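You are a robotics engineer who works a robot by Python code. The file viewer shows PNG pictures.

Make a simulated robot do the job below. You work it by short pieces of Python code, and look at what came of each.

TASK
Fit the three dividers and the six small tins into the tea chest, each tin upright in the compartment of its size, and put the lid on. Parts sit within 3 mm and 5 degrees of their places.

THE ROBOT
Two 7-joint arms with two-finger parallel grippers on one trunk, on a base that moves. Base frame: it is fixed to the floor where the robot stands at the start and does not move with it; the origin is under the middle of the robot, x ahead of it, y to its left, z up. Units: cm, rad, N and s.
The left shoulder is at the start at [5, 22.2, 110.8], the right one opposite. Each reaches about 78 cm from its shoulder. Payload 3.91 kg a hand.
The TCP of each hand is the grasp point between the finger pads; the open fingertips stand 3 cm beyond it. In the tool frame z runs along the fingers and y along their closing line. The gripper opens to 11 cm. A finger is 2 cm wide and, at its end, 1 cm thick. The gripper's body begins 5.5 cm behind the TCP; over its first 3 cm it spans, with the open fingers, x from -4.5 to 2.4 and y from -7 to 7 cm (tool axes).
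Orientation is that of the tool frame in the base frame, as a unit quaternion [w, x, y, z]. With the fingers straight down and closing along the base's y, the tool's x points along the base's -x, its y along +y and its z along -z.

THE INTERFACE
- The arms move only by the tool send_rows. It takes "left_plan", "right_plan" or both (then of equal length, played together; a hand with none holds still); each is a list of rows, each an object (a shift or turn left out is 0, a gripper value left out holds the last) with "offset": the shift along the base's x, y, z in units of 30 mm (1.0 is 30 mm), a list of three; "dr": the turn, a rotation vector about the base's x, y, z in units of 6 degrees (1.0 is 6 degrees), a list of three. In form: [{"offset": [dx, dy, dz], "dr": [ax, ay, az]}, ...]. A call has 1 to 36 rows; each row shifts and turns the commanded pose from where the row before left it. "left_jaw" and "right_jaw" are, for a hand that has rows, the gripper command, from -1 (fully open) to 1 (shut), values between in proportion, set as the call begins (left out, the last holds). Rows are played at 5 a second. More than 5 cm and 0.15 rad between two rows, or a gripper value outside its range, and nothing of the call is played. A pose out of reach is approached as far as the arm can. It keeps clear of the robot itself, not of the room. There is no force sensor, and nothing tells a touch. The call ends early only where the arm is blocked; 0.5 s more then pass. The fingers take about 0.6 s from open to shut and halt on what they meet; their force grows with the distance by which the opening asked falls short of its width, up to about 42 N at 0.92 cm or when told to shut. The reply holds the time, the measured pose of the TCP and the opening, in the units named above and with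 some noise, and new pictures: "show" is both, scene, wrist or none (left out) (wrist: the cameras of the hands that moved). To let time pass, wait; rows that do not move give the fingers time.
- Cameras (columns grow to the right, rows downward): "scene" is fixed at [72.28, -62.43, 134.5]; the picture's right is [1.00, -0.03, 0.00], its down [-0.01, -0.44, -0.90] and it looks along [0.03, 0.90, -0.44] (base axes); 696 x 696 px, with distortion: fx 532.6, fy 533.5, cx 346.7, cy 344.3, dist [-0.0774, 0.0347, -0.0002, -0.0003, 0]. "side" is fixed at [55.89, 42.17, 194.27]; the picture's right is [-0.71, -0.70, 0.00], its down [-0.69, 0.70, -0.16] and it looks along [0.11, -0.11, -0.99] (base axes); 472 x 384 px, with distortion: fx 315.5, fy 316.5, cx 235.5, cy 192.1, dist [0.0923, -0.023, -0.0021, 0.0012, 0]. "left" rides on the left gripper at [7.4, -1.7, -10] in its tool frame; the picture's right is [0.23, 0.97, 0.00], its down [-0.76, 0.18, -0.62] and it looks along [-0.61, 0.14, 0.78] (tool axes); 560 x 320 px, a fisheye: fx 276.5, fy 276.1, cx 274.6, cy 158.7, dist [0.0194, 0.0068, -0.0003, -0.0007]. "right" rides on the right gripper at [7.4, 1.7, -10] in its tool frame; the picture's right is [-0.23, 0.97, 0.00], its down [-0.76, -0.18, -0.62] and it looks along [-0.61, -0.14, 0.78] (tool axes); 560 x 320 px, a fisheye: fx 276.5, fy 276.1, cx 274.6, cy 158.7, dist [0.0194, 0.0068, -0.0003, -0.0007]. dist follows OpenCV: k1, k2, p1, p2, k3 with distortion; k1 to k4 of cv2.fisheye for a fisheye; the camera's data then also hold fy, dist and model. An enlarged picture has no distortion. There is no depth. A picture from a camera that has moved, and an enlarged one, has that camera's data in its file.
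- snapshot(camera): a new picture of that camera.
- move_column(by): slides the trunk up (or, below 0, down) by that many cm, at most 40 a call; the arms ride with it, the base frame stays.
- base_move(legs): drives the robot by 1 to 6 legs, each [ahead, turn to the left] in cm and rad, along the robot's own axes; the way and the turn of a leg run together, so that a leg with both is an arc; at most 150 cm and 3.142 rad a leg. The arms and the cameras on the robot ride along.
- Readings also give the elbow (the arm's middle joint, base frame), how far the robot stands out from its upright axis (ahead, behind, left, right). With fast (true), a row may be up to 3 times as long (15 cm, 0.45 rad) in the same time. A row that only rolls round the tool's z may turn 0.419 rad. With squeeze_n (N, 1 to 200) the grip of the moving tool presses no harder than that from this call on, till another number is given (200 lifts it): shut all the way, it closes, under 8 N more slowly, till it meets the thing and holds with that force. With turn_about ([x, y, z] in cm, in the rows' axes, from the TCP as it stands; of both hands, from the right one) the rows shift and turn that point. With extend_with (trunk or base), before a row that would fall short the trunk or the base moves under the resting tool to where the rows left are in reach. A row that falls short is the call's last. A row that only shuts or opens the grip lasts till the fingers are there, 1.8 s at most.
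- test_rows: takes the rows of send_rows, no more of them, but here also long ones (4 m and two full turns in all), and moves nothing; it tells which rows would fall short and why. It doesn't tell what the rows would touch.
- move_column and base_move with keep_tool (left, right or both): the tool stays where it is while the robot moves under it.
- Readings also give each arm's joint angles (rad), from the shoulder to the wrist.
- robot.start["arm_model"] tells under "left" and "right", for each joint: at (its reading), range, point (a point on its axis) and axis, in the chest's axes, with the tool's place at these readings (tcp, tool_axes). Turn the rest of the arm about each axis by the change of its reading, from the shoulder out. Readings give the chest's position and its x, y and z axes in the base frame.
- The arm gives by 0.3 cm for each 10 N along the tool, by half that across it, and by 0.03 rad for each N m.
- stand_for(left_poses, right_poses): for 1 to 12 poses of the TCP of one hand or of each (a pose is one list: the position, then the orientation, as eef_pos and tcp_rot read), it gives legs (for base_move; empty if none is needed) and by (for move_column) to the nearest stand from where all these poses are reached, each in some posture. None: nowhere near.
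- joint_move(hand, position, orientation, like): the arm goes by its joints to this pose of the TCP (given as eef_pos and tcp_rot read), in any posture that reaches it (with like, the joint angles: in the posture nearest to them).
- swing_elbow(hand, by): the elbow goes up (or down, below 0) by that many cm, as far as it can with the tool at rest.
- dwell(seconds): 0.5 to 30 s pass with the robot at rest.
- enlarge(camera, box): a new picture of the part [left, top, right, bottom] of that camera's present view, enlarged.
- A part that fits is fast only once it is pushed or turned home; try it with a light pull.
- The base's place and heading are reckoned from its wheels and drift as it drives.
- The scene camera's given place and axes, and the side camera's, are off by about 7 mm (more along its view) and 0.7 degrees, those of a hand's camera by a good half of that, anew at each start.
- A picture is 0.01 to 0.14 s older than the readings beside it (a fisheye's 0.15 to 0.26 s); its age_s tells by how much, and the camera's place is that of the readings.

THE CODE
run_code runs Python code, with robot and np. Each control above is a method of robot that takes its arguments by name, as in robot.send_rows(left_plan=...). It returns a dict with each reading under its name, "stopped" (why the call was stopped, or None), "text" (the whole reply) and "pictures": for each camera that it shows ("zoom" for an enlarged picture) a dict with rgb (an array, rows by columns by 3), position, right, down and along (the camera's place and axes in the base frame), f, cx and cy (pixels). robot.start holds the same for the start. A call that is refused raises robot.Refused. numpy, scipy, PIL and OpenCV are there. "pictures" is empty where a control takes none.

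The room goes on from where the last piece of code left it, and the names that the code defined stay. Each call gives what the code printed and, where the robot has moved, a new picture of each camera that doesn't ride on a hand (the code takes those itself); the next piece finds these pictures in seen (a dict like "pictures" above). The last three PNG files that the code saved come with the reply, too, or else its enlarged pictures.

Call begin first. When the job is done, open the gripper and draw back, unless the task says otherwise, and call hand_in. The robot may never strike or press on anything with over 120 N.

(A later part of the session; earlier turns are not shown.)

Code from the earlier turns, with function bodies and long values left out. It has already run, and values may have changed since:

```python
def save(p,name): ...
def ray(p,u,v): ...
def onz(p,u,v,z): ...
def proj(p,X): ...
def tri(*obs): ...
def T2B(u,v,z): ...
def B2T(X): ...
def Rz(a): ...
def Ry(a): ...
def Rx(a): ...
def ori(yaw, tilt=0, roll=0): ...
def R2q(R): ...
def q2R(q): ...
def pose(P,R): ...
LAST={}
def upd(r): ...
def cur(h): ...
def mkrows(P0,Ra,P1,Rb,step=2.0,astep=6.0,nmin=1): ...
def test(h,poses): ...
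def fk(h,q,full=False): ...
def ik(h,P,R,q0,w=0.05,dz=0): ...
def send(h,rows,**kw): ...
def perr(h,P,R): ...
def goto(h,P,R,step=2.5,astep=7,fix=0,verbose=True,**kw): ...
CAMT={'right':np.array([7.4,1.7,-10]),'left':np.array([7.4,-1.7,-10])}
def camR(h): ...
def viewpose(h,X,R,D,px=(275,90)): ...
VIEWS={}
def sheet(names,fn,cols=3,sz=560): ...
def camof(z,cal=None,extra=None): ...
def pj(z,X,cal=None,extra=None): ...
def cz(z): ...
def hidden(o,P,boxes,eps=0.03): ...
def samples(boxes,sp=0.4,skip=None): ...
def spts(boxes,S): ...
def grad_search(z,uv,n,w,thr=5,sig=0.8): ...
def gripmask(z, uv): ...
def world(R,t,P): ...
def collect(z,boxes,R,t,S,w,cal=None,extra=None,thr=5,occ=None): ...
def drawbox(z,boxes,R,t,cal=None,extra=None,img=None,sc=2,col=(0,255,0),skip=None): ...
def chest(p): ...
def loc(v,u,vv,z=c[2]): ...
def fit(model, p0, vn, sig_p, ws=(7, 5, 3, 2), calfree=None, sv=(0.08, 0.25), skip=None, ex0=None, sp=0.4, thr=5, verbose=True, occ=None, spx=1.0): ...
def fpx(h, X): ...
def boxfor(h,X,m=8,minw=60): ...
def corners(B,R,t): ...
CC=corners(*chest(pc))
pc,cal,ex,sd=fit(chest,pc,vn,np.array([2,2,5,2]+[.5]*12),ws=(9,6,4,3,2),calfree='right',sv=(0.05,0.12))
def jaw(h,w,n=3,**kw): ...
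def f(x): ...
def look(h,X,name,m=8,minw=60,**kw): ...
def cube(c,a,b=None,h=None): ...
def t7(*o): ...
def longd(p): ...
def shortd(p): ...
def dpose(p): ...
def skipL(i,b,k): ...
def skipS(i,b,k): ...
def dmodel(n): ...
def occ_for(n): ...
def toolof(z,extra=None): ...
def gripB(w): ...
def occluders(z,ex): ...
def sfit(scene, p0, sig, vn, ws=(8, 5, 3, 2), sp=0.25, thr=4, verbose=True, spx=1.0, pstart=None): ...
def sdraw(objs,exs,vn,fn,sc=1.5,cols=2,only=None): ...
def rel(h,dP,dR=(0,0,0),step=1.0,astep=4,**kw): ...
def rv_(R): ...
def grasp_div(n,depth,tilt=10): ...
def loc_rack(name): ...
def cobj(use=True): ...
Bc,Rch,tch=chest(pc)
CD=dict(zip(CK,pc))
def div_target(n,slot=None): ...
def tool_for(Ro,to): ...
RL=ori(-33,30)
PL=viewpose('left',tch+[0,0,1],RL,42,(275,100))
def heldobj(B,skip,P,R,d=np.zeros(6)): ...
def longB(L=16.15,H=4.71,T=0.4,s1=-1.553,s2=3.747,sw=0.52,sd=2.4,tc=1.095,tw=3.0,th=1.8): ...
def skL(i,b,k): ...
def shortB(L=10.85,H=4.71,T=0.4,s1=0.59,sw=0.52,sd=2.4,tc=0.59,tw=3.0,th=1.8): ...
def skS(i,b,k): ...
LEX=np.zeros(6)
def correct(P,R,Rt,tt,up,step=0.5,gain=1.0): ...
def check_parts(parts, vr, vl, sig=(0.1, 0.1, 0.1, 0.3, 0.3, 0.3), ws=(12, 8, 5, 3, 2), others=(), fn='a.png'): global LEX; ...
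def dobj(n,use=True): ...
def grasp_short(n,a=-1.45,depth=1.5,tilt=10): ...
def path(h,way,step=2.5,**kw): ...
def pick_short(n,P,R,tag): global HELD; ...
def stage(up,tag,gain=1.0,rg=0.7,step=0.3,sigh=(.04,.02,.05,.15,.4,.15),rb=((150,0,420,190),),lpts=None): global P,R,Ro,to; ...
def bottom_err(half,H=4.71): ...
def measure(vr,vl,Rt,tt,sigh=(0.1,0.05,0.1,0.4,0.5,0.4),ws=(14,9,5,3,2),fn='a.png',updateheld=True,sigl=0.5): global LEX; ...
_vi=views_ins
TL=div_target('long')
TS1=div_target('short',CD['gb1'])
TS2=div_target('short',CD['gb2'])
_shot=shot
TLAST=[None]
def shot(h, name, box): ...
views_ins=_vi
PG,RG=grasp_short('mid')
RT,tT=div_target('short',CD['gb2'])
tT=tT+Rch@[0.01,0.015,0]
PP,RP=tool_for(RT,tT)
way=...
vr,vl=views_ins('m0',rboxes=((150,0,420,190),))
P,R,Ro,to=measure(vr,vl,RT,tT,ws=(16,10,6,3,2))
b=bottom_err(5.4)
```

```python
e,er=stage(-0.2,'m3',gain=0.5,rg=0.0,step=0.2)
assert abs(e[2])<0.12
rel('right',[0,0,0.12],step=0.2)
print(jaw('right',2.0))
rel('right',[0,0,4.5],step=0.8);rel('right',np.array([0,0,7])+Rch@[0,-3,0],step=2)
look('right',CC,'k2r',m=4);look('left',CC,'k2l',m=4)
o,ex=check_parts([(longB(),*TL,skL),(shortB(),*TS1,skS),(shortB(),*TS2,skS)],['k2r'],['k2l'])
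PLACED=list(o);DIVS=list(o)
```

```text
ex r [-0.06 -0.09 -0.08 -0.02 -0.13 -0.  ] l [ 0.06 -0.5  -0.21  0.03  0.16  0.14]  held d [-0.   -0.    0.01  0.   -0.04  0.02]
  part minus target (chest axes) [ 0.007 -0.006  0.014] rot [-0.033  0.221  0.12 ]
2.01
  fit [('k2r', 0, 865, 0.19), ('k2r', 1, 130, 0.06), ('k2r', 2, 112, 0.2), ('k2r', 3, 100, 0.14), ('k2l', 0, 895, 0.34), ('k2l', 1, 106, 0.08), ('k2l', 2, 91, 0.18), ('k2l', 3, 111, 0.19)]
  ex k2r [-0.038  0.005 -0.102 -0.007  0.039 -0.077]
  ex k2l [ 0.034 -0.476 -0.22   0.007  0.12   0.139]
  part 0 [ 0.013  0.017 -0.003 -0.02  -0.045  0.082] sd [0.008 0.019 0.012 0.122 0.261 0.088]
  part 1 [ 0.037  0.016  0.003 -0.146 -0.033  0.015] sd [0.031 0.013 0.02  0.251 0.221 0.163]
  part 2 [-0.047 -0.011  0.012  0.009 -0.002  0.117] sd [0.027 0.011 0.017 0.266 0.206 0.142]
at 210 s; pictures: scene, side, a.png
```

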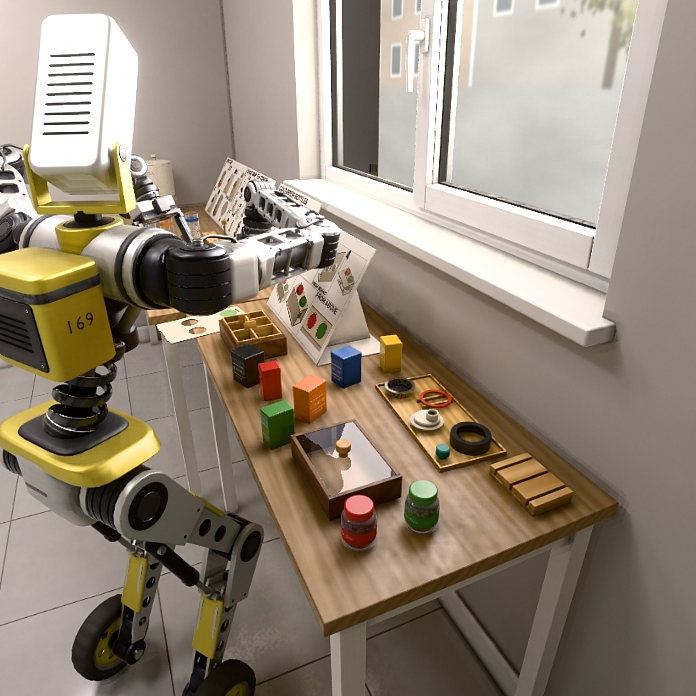

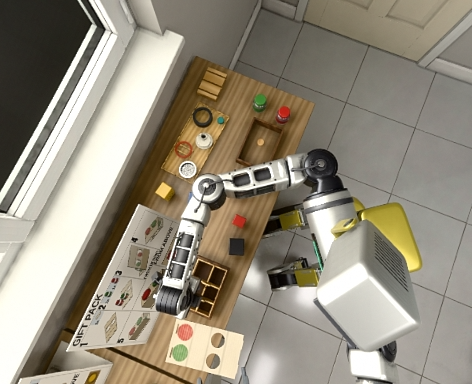

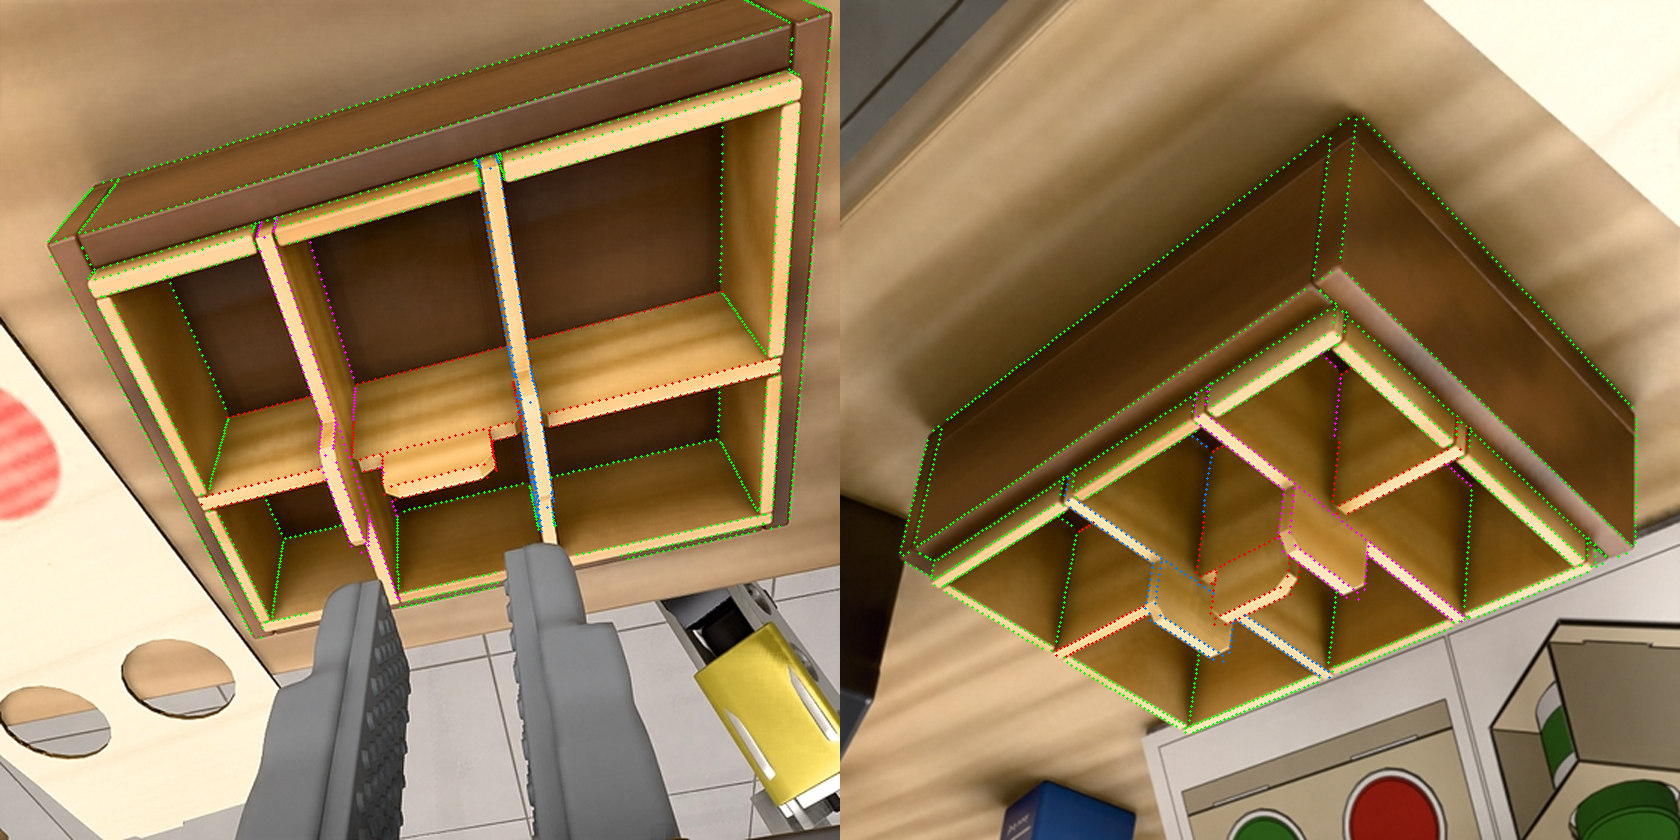

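```python
jaw('right',11)
path('right',[(T2B(12,70,100),ori(130))],verbose=False)
r=upd(robot.move_column(by=7));print(r['text'])
TIN0={'green':(6.3,39.2),'orange':(15.2,45.2),'red':(9.8,55.2),'black':(7.2,63.4),'blue':(26.5,54.2),'yellow':(38.2,56.0)}
def tinpts(n): return cube(T2B(*TIN0[n],79.8),3.6,3.6,3.8)
SURV={n:[] for n in TIN0}
sv=[(T2B(12,58,101),ori(112),['black','red','blue']),(T2B(14,46,101),ori(130),['green','orange','red','black']),(T2B(16,50,101),ori(22),['orange','red','blue','black']),(T2B(28,52,101),ori(22),['blue','yellow']),(T2B(30,47,100),ori(80),['blue','yellow']),(T2B(15,42,101),ori(-30),['green','orange'])]
print(test('right',[(a,b) for a,b,c in sv]))
```

```text
time: 215.5
left_eef_pos: [31.49, 70.1, 108.2]
left_tcp_rot: [0.248, 0.275, 0.926, -0.073]
left_grip_width: 10.99
left_joint angles: [-0.796, 2.093, 0.754, 1.703, 2.416, -1.223, -1.26]
left_elbow: [0.44, 58.69, 128.46]
right_eef_pos: [56.8, 50.64, 106.94]
right_tcp_rot: [0.0, 0.908, -0.419, 0.0]
right_grip_width: 11.01
right_joint angles: [1.62, 0.428, -1.374, 1.817, 1.67, -1.77, 0.162]
right_elbow: [77.23, 30.73, 119.89]
trunk travel left (down, up): [-42.4, 5.8]
robot x, y, heading: [31.85, 19.38, 1.036]
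stands out: [50.5, 29.3, 54.4, 38.7]
chest position: [32.05, 19.49, 118.04]
chest axes: [[0.5122, 0.8589, -0.0001], [-0.8589, 0.5122, -0.0001], [0.0, 0.0001, 1.0]]
right hand would fall short: row 6 (row 6: joint 4 at its end (1 is at the shoulder); short by 0.8 cm and 0.07 rad; the last pose is in reach with the trunk moved by -5.0 cm; with extend_with the robot looks for a place from which the rows are in reach)
at 216 s; pictures: scene, side
```

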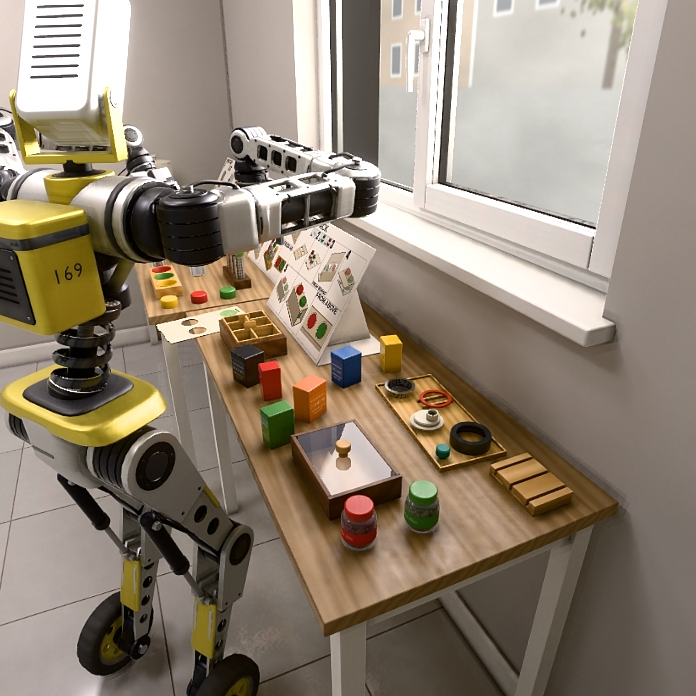

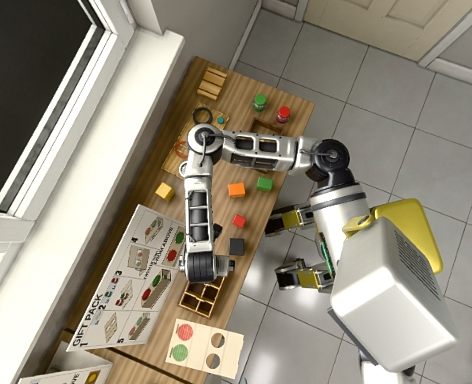

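```python
sv[5]=(T2B(16,47,101),ori(-50),['green','orange'])
print(test('right',[(a,b) for a,b,c in sv]))
for i,(P_,R_,ns) in enumerate(sv):
    path('right',[(P_,R_)])
    for n in ns:
        uv=fpx('right',tinpts(n)).mean(0)
        if uv[1]<-5 or uv[1]>200: print('skip',n,uv);continue
        look('right',tinpts(n),f'{n}{i}',m=2);SURV[n].append(f'{n}{i}')
print(SURV)
sheet(sum(SURV.values(),[]),'a.png',4,420)
```

```text
every row is in reach
right at T [ 12.112  58.007 101.03 ] err [-0.101 -0.048 -0.03 ] [-0.254  0.033 -0.016] w 11.01 q [1.48, 0.838, -1.401, 2.281, 1.587, -1.686, 0.518] elb [ 25.  32. 117.]
right at T [ 13.964  46.041 101.06 ] err [ 0.049 -0.025 -0.06 ] [ 0.007 -0.256  0.311] w 11.01 q [1.426, 1.37, -1.33, 2.513, 1.635, -1.649, -0.087] elb [ 19.  18. 118.]
skip green [350.164 -12.145]
STOPPED stopped in row 15 (right hand): the arm was blocked; the commanded pose is now the measured one
right at T [15.597 49.308 99.79 ] err [0.115 0.793 1.21 ] [  0.022  -0.113 -17.624] w 11.01 q [1.426, 1.232, -1.375, 2.402, 1.583, -1.646, 1.506] elb [ 21.  21. 117.]
Traceback (most recent call last):
  File "code50", line 5, in <module>
    path('right',[(P_,R_)])
    ~~~~^^^^^^^^^^^^^^^^^^^
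  File "code37", line 9, in path
    if r['stopped']: raise RuntimeError(r['stopped'])
                     ^^^^^^^^^^^^^^^^^^^^^^^^^^^^^^^^
RuntimeError: stopped in row 15 (right hand): the arm was blocked; the commanded pose is now the measured one
at 224 s; pictures: scene, side, 358_zoom.png, 359_zoom.png, 360_zoom.png
```

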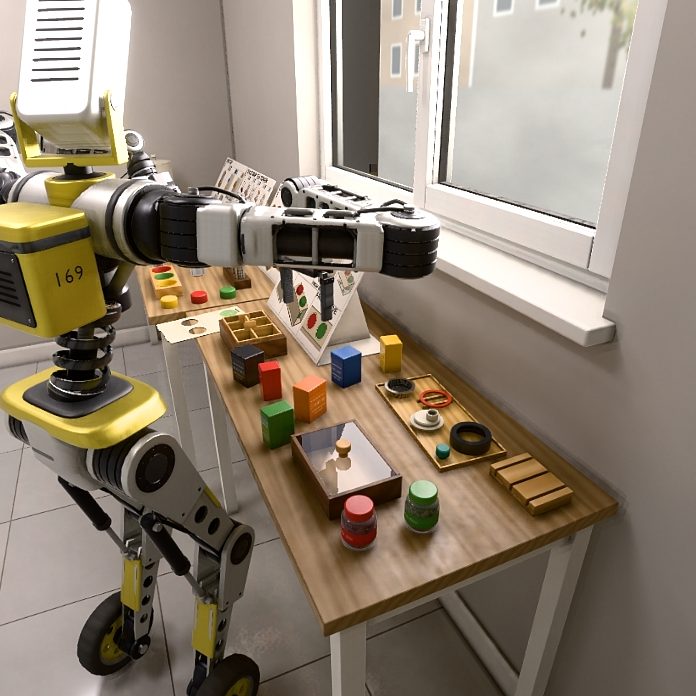

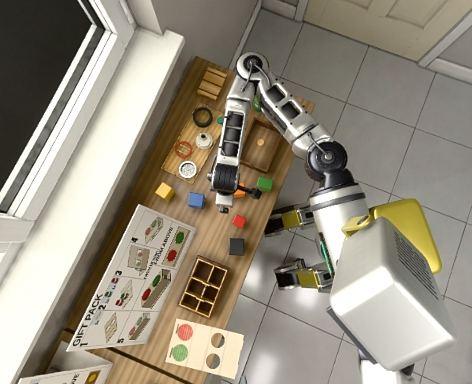

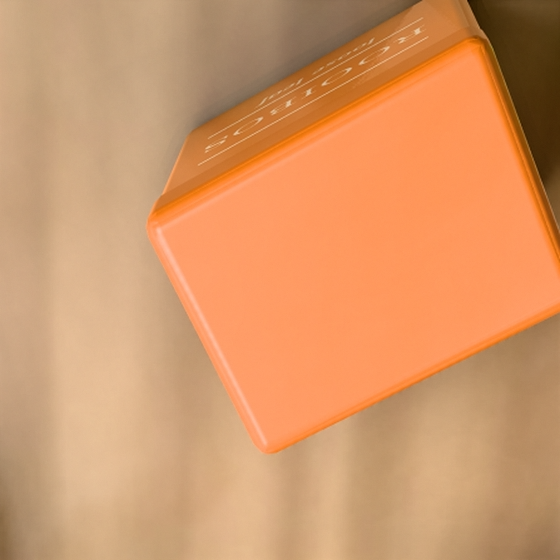

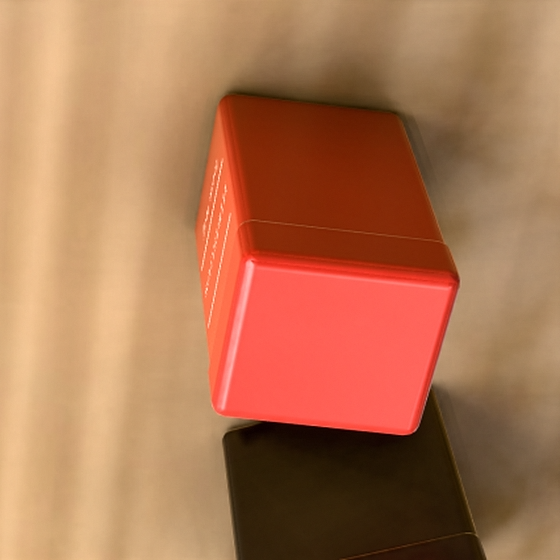

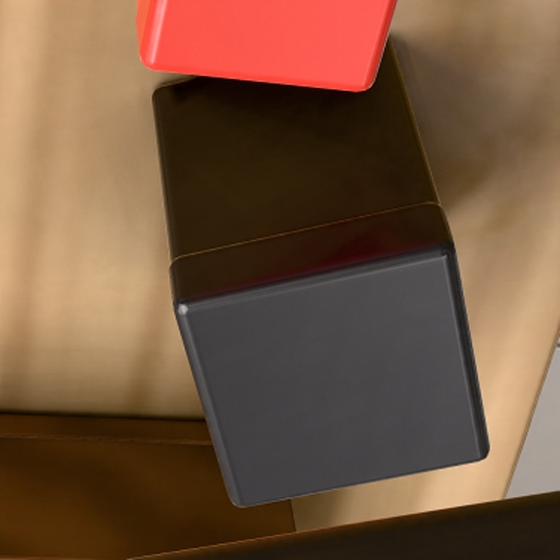

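```python
print(LAST['text'])
shot('scene','s3',[130,150,390,410]);shot('side','s4',[190,110,370,260])
save(VIEWS['s3'],'a.png');save(VIEWS['s4'],'b.png')
P_,R_,pts=fk('right',LAST['right_joint angles'],True);print(B2T(np.array(pts)),'cam',B2T(P_+R_@CAMT['right']),'chest',B2T(LAST['chest position']))
```

```text
time: 223.9
left_eef_pos: [31.71, 70.15, 107.23]
left_tcp_rot: [0.248, 0.275, 0.926, -0.073]
left_grip_width: 10.99
left_joint angles: [-0.812, 2.093, 0.75, 1.709, 2.409, -1.204, -1.267]
left_elbow: [0.53, 58.96, 127.83]
right_eef_pos: [67.89, 32.66, 99.79]
right_tcp_rot: [-0.001, -0.339, 0.941, 0.0]
right_grip_width: 11.01
right_joint angles: [1.426, 1.232, -1.375, 2.402, 1.583, -1.646, 1.506]
right_elbow: [83.16, 8.42, 116.74]
right joints allow a turn about the tool's z of: [1.396, -4.363]
trunk travel left (down, up): [-42.0, 6.2]
robot x, y, heading: [31.86, 19.38, 1.036]
stands out: [50.6, 29.3, 54.5, 55.7]
chest position: [31.91, 19.35, 117.8]
chest axes: [[0.5122, 0.8589, 0.0001], [-0.8589, 0.5122, 0.0], [0.0, -0.0001, 1.0]]
stopped in row 15 (right hand): the arm was blocked; the commanded pose is now the measured one
[[ -9.233  40.91  117.78 ]
 [ -5.34   35.779 117.78 ]
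 [  2.075  30.827 117.36 ]
 [ 20.505  20.937 116.476]
 [ 20.236  30.339 117.19 ]
 [ 15.548  49.293 118.656]
 [ 15.545  49.29  113.156]] cam [  7.966  48.673 109.661] chest [-22.755  50.458 117.78 ]
at 224 s; pictures: scene, side, a.png, b.png
```

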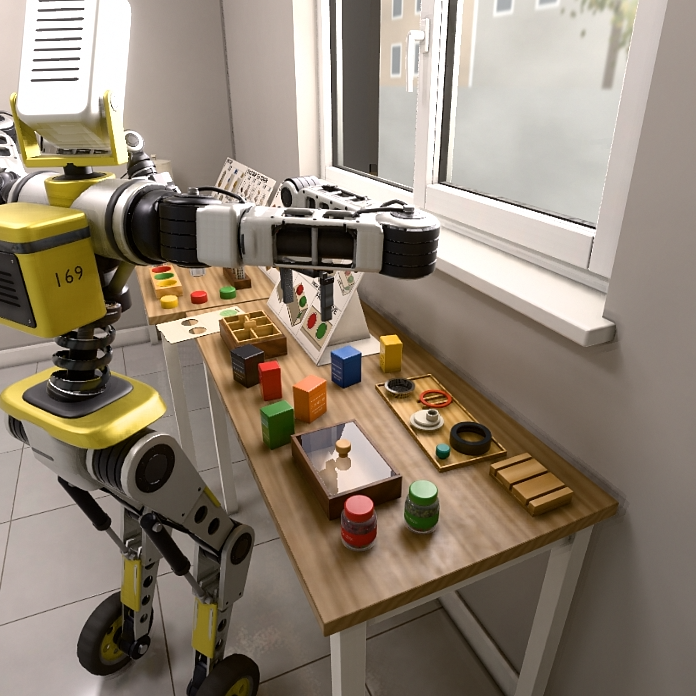

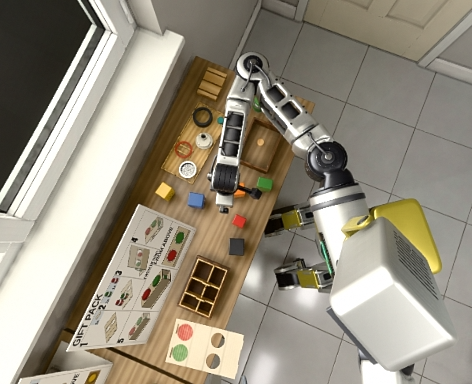

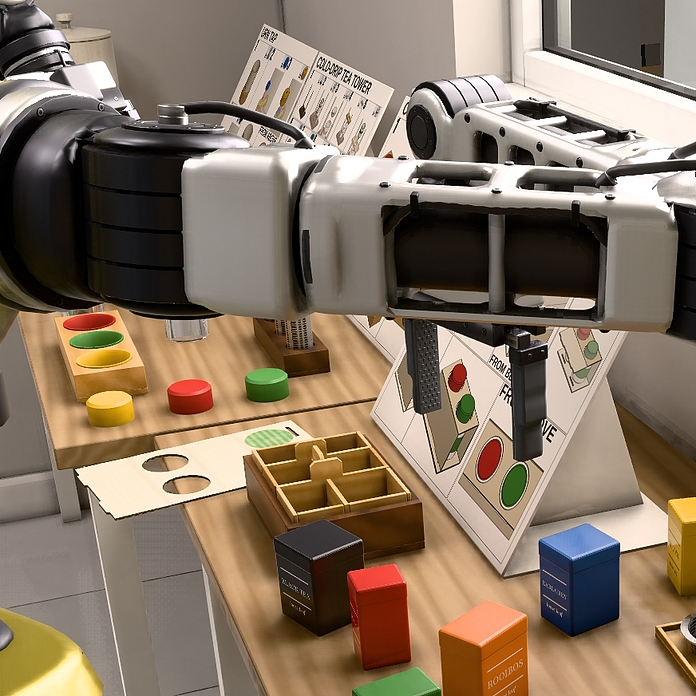

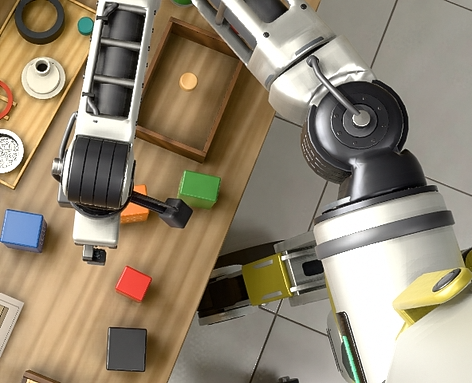

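```python
goto('right',T2B(22,52,103),ori(40),step=1.5)
x,y,hd=LAST['robot x, y, heading'];p1=np.array([x,y])-6*np.array([np.cos(hd),np.sin(hd)])
tg=T2B(-26.5,65,0)[:2];d=tg-p1;a=np.arctan2(d[1],d[0])
legs=[[-6,0],[0,float(a-hd)],[float(np.linalg.norm(d)),0],[0,float(np.radians(22+16)-a)]];print(legs)
r=upd(robot.base_move(legs=legs));print(r['text']);print(B2T(r['chest position']))
```

```text
right at T [ 22.146  52.065 102.94 ] err [-0.111 -0.115  0.06 ] [ 0.118 -0.323 -0.133] w 11.01 q [1.485, 1.134, -1.321, 2.119, 1.634, -1.737, 1.318] elb [ 22.  24. 117.]
[[-6, 0], [0, 0.8602579611855807], [18.176308158489935, 0], [0, -1.2330328454277355]]
time: 233.5
left_eef_pos: [42.04, 78.7, 107.1]
left_tcp_rot: [0.229, 0.449, 0.855, -0.121]
left_grip_width: 10.99
left_joint angles: [-0.81, 2.091, 0.75, 1.709, 2.409, -1.204, -1.265]
left_elbow: [8.98, 80.42, 127.83]
right_eef_pos: [67.72, 32.69, 102.99]
right_tcp_rot: [-0.001, -0.155, 0.988, 0.0]
right_grip_width: 11.01
right_joint angles: [1.482, 1.138, -1.319, 2.122, 1.632, -1.735, 1.318]
right_elbow: [67.27, 4.31, 117.0]
trunk travel left (down, up): [-42.0, 6.2]
robot x, y, heading: [22.97, 31.79, 0.639]
stands out: [50.5, 29.3, 54.5, 54.9]
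chest position: [22.91, 31.49, 117.83]
chest axes: [[0.8019, 0.5974, 0.0001], [-0.5974, 0.8019, -0.0002], [-0.0002, 0.0001, 1.0]]
[-26.546  65.073 117.83 ]
at 233 s; pictures: scene, side
```

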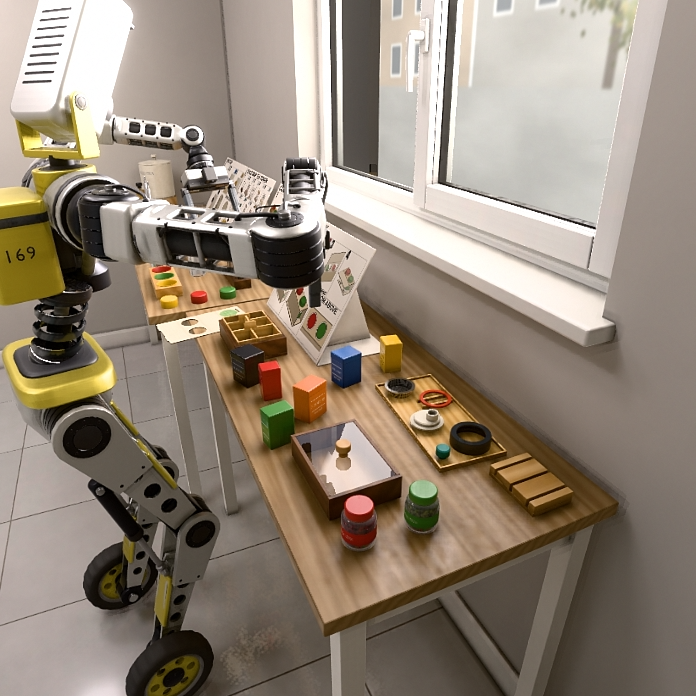

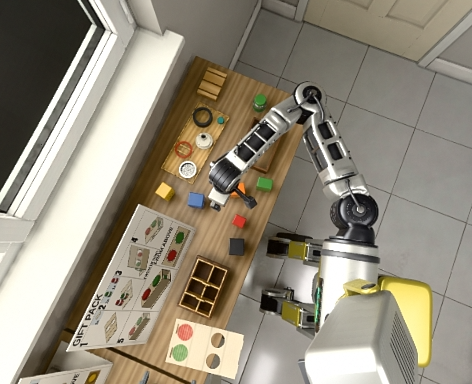

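```python
def qik(h,P,R):
    q,e=ik(h,P,R,np.array(LAST[h+'_joint angles']));return q.round(2),round(e,2)
print(qik('left',PL,RL),test('left',[(PL,RL)]))
for n in TIN0: print(n,qik('right',T2B(*TIN0[n],84),ori(22)),qik('right',T2B(*TIN0[n],93),ori(22)))
path('left',[(PL,RL)])
CH=np.array([pc[0],pc[1],79.])
for i,(y,t,D) in enumerate([(22,0,33),(67,0,33),(112,0,33)]):
    R_=ori(y,t);P_=viewpose('right',CH,R_,D)
    if i==0: path('right',[(T2B(12,66,101),ori(22))])
    path('right',[(P_,R_)]);shot('right',f'n{i}',[165,0,385,200])
look('left',CC,'n3',m=10)
sdraw([cobj()],{f'n{i}':np.zeros(6) for i in range(4)},[f'n{i}' for i in range(4)],'a.png',sc=1.25)
```

```text
(array([-0.85,  1.42,  0.89,  2.39,  1.8 , -1.21, -0.54]), 0.0) every row is in reach
green (array([ 1.08,  1.54, -1.71,  2.3 ,  1.1 , -1.13,  1.13]), 0.0) (array([ 1.28,  1.67, -1.56,  2.44,  1.37, -1.37,  1.05]), 0.0)
orange (array([ 1.12,  1.21, -1.57,  2.02,  1.23, -1.26,  1.12]), 0.0) (array([ 1.28,  1.28, -1.46,  2.13,  1.41, -1.47,  1.11]), 0.0)
red (array([ 1.09,  0.93, -1.58,  2.14,  1.11, -1.4 ,  1.51]), 0.0) (array([ 1.27,  0.98, -1.47,  2.26,  1.35, -1.56,  1.54]), 0.0)
black (array([ 1.09,  0.64, -1.59,  2.07,  1.08, -1.49,  1.71]), 0.0) (array([ 1.28,  0.66, -1.49,  2.19,  1.33, -1.63,  1.77]), 0.0)
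blue (array([ 1.21,  0.76, -1.52,  1.47,  1.33, -1.35,  0.99]), 0.0) (array([ 1.35,  0.81, -1.45,  1.58,  1.42, -1.53,  1.02]), 0.0)
yellow (array([ 1.29,  0.33, -1.49,  0.56,  1.44, -1.34,  0.5 ]), 0.0) (array([ 1.43,  0.43, -1.47,  0.77,  1.45, -1.51,  0.6 ]), 0.0)
left at T [ -4.128  97.55  101.35 ] err [ 0.04   0.201 -0.047] [-0.452  0.12   0.189] w 10.99 q [-0.489, 1.335, 0.59, 2.407, 1.744, -1.323, -0.518] elb [-36. 116. 112.]
right at T [ 12.132  66.012 100.93 ] err [-0.118 -0.061  0.07 ] [ 0.359 -0.047  0.212] w 11.01 q [1.487, 0.571, -1.407, 1.986, 1.557, -1.712, 1.672] elb [ 13.  38. 116.]
right at T [ 5.323 81.727 98.91 ] err [ 0.26  -0.01   0.183] [-0.494  0.138 -0.26 ] w 11.01 q [1.463, 0.019, -1.463, 1.665, 1.466, -1.681, 1.885] elb [ 12.  54. 115.]
right at T [ 6.413 76.951 99.34 ] err [-0.159  0.129 -0.247] [-0.191 -0.127 -0.158] w 11.01 q [1.489, 0.178, -1.466, 1.819, 1.513, -1.676, 1.101] elb [ 14.  49. 115.]
right at T [ 9.96  74.677 99.11 ] err [ 0.13  -0.152 -0.017] [-0.159 -0.031  0.079] w 11.01 q [1.511, 0.284, -1.496, 1.803, 1.525, -1.637, 0.202] elb [ 14.  46. 116.]
at 244 s; pictures: scene, side, a.png
```

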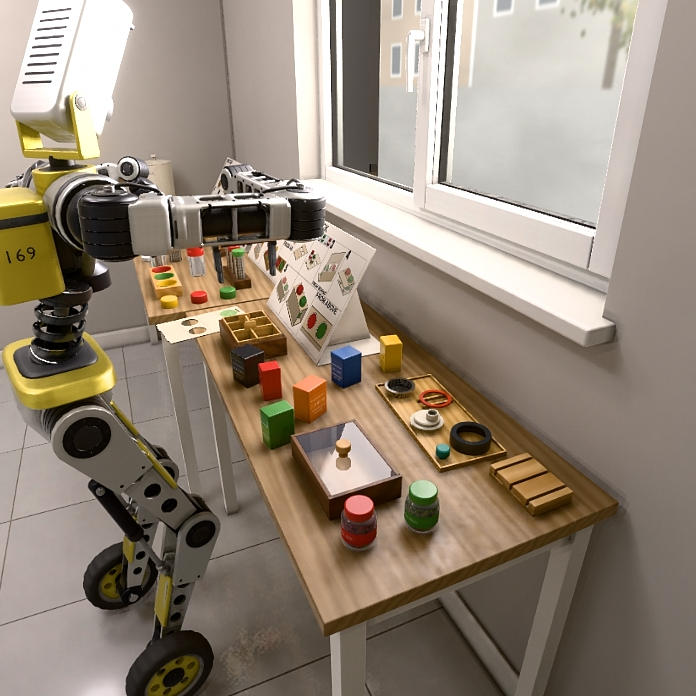

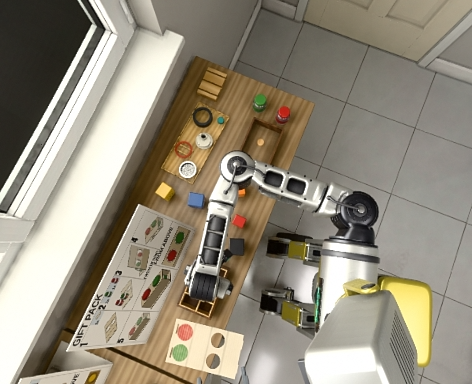

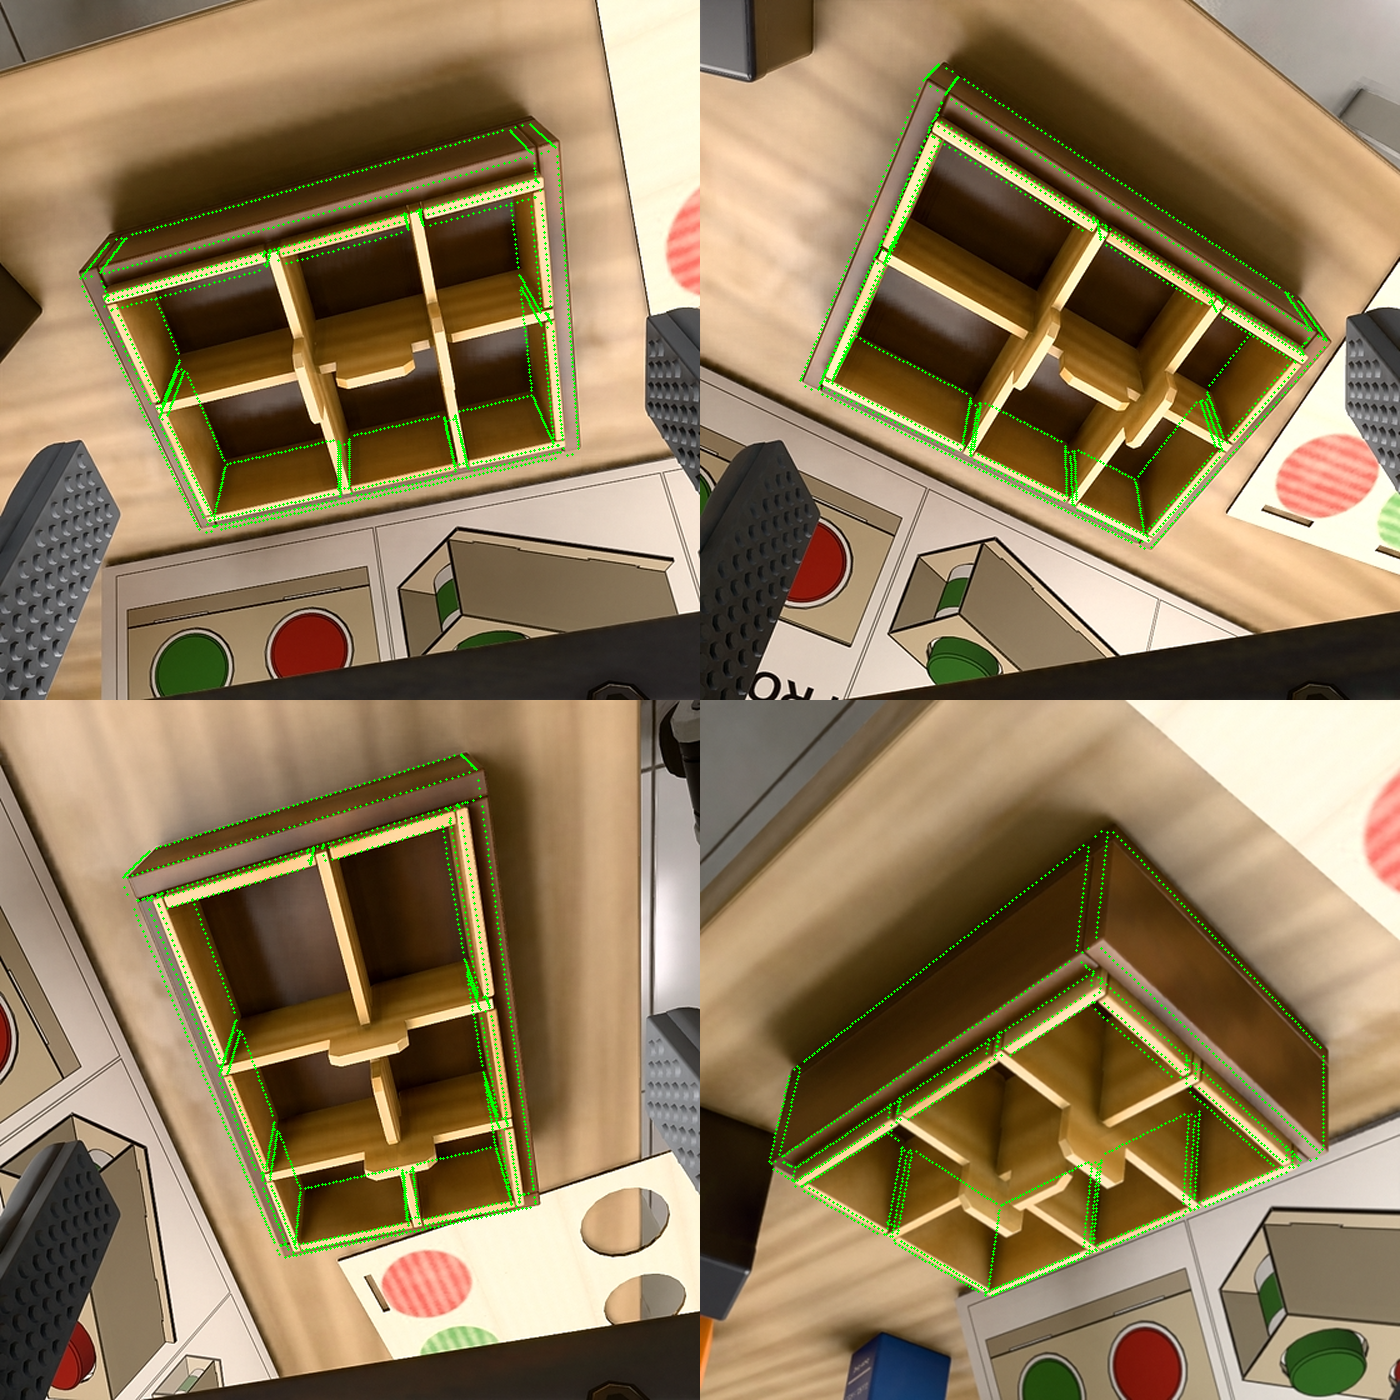

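```python
def relto(o,R,t): return (o[0],R.T@o[1],R.T@(o[2]-t),o[3],o[4])
def absto(o,R,t): return (o[0],R@o[1],R@o[2]+t,o[3],o[4])
DREL=[relto(o,Rch,tch) for o in DIVS]
def refit_chest(vr,vl,extra_rel=(),start=(0,0,0,0),ws=(10,7,5,3,2)):
    global pc,Rch,tch,Bc,CC,DIVS,LEX
    vn=vr+vl
    def sc(p):
        q=pc.copy();q[:4]+=p[:4];B,R,t=chest(q)
        return [(B,R,t,None,True)]+[absto(o,R,t) for o in list(DREL)+list(extra_rel)],{v:p[4+6*i:10+6*i] for i,v in enumerate(vn)}
    p0=np.r_[start,np.zeros(6*len(vr)),np.tile(LEX,len(vl))]
    p,sd=sfit(sc,p0,[1,1,2,.3]+([.08]*3+[.15]*3)*len(vr)+[.5]*6*len(vl),vn,ws=ws)
    objs,ex=sc(p);sdraw(objs,ex,vn,'a.png',sc=1.25);print(p[:4],sd[:4]);print(p[4:].reshape(-1,6))
    pc=pc.copy();pc[:4]+=p[:4];Bc,Rch,tch=chest(pc);CC=corners(Bc,Rch,tch);DIVS=[absto(o,Rch,tch) for o in DREL]
    if vl: LEX=p[-6:].copy()
d=Rz(22)@[-0.22,0.05,0]
refit_chest(['n0','n1','n2'],['n3'],start=(d[0],d[1],0,0));PLACED=list(DIVS)
SURV={n:[] for n in TIN0}
sv=[(T2B(11,57,101),ori(112),['black','red']),(T2B(14,40,101),ori(125),['green','orange','red','black']),(T2B(22,46,101),ori(95),['blue','orange']),(T2B(32,47,99),ori(80),['blue','yellow']),(T2B(28,52,100),ori(22),['blue','yellow']),(T2B(10,50,99),ori(22),['orange','red','black']),(T2B(11,46,99),ori(-40),['green','orange']),(T2B(8,39,96),ori(22),['green'])]
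for a,b,c in sv: print(qik('right',a,b))
print(test('right',[(a,b) for a,b,c in sv]))
```

```text
fit [('n0', 0, 947, 0.18), ('n0', 1, 133, 0.12), ('n0', 2, 105, 0.15), ('n0', 3, 138, 0.24), ('n1', 0, 1037, 0.24), ('n1', 1, 120, 0.12), ('n1', 2, 102, 0.33), ('n1', 3, 102, 0.09), ('n2', 0, 928, 0.16), ('n2', 1, 121, 0.1), ('n2', 2, 103, 0.17), ('n2', 3, 109, 0.1), ('n3', 0, 859, 0.28), ('n3', 1, 111, 0.1), ('n3', 2, 96, 0.21), ('n3', 3, 108, 0.18)]
[-0.169 -0.011 -0.115  0.037] [0.053 0.053 0.087 0.048]
[[ 0.028 -0.005 -0.024  0.008 -0.148 -0.017]
 [-0.038 -0.031 -0.013 -0.021 -0.009  0.019]
 [ 0.011  0.034  0.029  0.061 -0.009 -0.016]
 [-0.016 -0.444  0.018  0.164  0.02   0.193]]
(array([ 1.52,  0.91, -1.43,  2.22,  1.61, -1.67, -0.01]), 0.0)
(array([ 1.54,  1.48, -1.45,  2.18,  1.62, -1.65, -0.84]), 0.0)
(array([ 1.53,  1.14, -1.44,  1.87,  1.58, -1.66, -0.29]), 0.0)
(array([ 1.52,  0.88, -1.47,  1.36,  1.52, -1.62, -0.28]), 0.0)
(array([ 1.52,  0.86, -1.45,  1.55,  1.53, -1.65,  0.95]), 0.0)
(array([ 1.49,  1.2 , -1.47,  2.34,  1.57, -1.61,  1.39]), 0.0)
(array([ 1.5 ,  1.35, -1.48,  2.32,  1.57, -1.6 ,  2.31]), 0.0)
(array([ 1.45,  1.66, -1.58,  2.4 ,  1.49, -1.48,  1.  ]), 0.0)
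every row is in reach
at 244 s; pictures: scene, side, a.png
```

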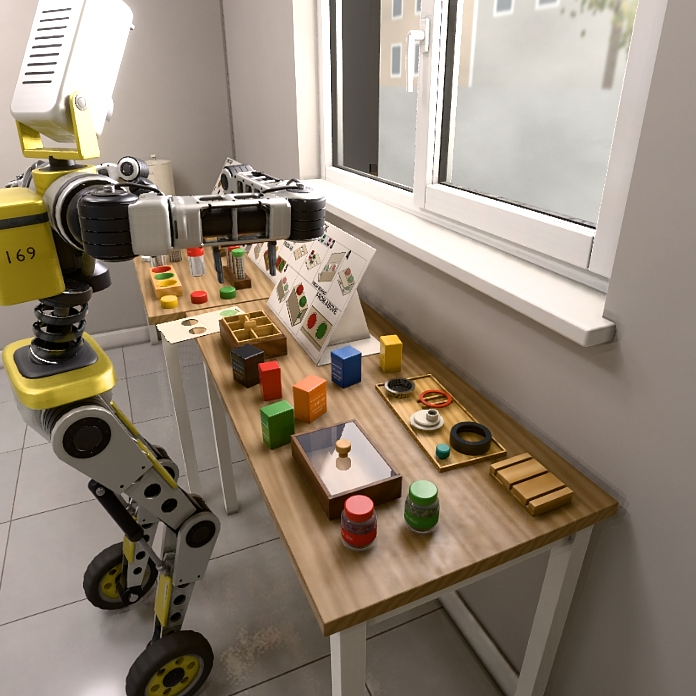

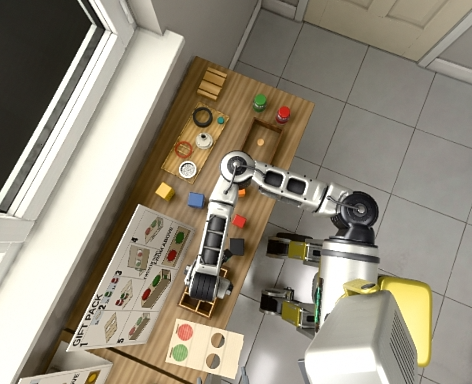

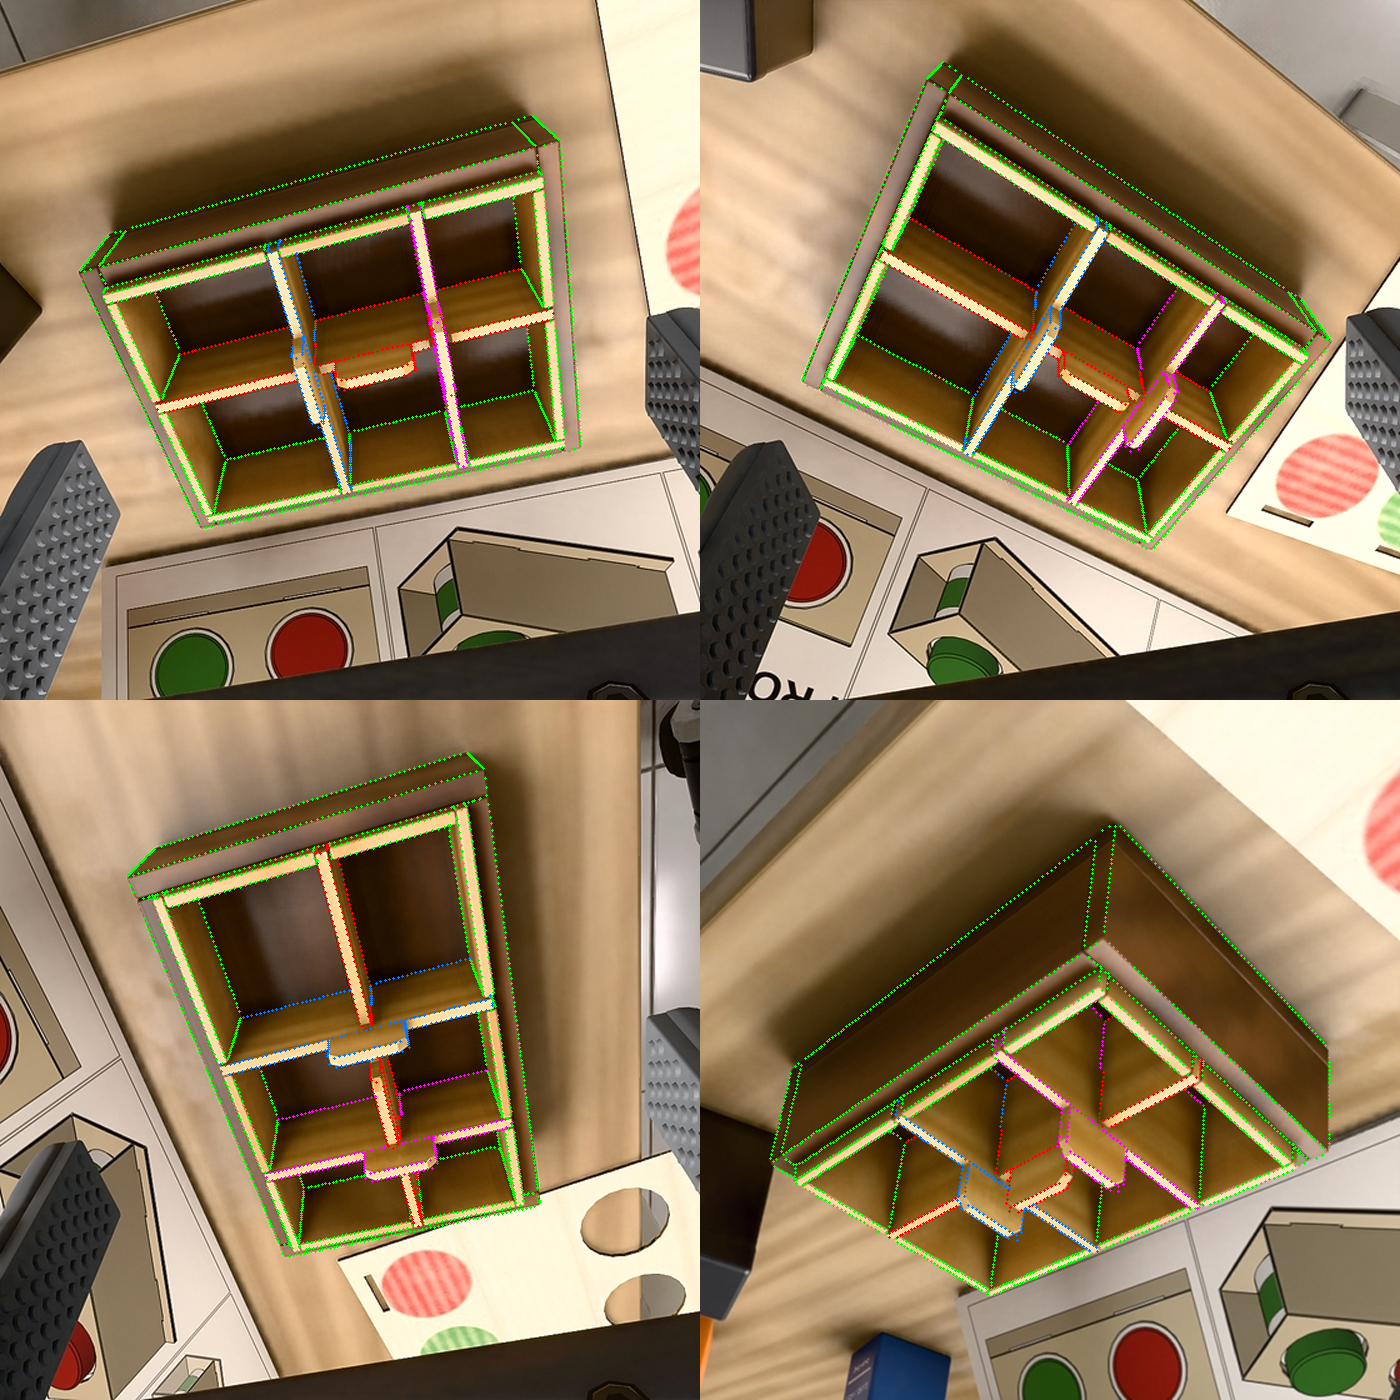

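```python
def path(h,way,step=2.5,astep=6,**kw):
    for P,R in way:
        r=goto(h,P,R,step=step,astep=astep,**kw)
        if r['stopped']: raise RuntimeError(r['stopped'])
def tinpts(n): return cube(T2B(*TIN0[n],79.8),4.0,4.0,3.8)
for i,(P_,R_,ns) in enumerate(sv):
    path('right',[(P_,R_)],verbose=False)
    for n in ns:
        uv=fpx('right',tinpts(n)).mean(0)
        if uv[1]<5 or uv[1]>190: print('skip',n,i,uv);continue
        look('right',tinpts(n),f'{n}{i}',m=2);SURV[n].append(f'{n}{i}')
print(SURV)
sheet(sum(SURV.values(),[]),'a.png',4,420)
```

```text
skip orange 2 [327.503   3.793]
skip black 5 [392.857  -2.55 ]
{'green': ['green1', 'green6', 'green7'], 'orange': ['orange1', 'orange5', 'orange6'], 'red': ['red0', 'red1', 'red5'], 'black': ['black0', 'black1'], 'blue': ['blue2', 'blue3', 'blue4'], 'yellow': ['yellow3', 'yellow4']}
at 264 s; pictures: scene, side, a.png
```

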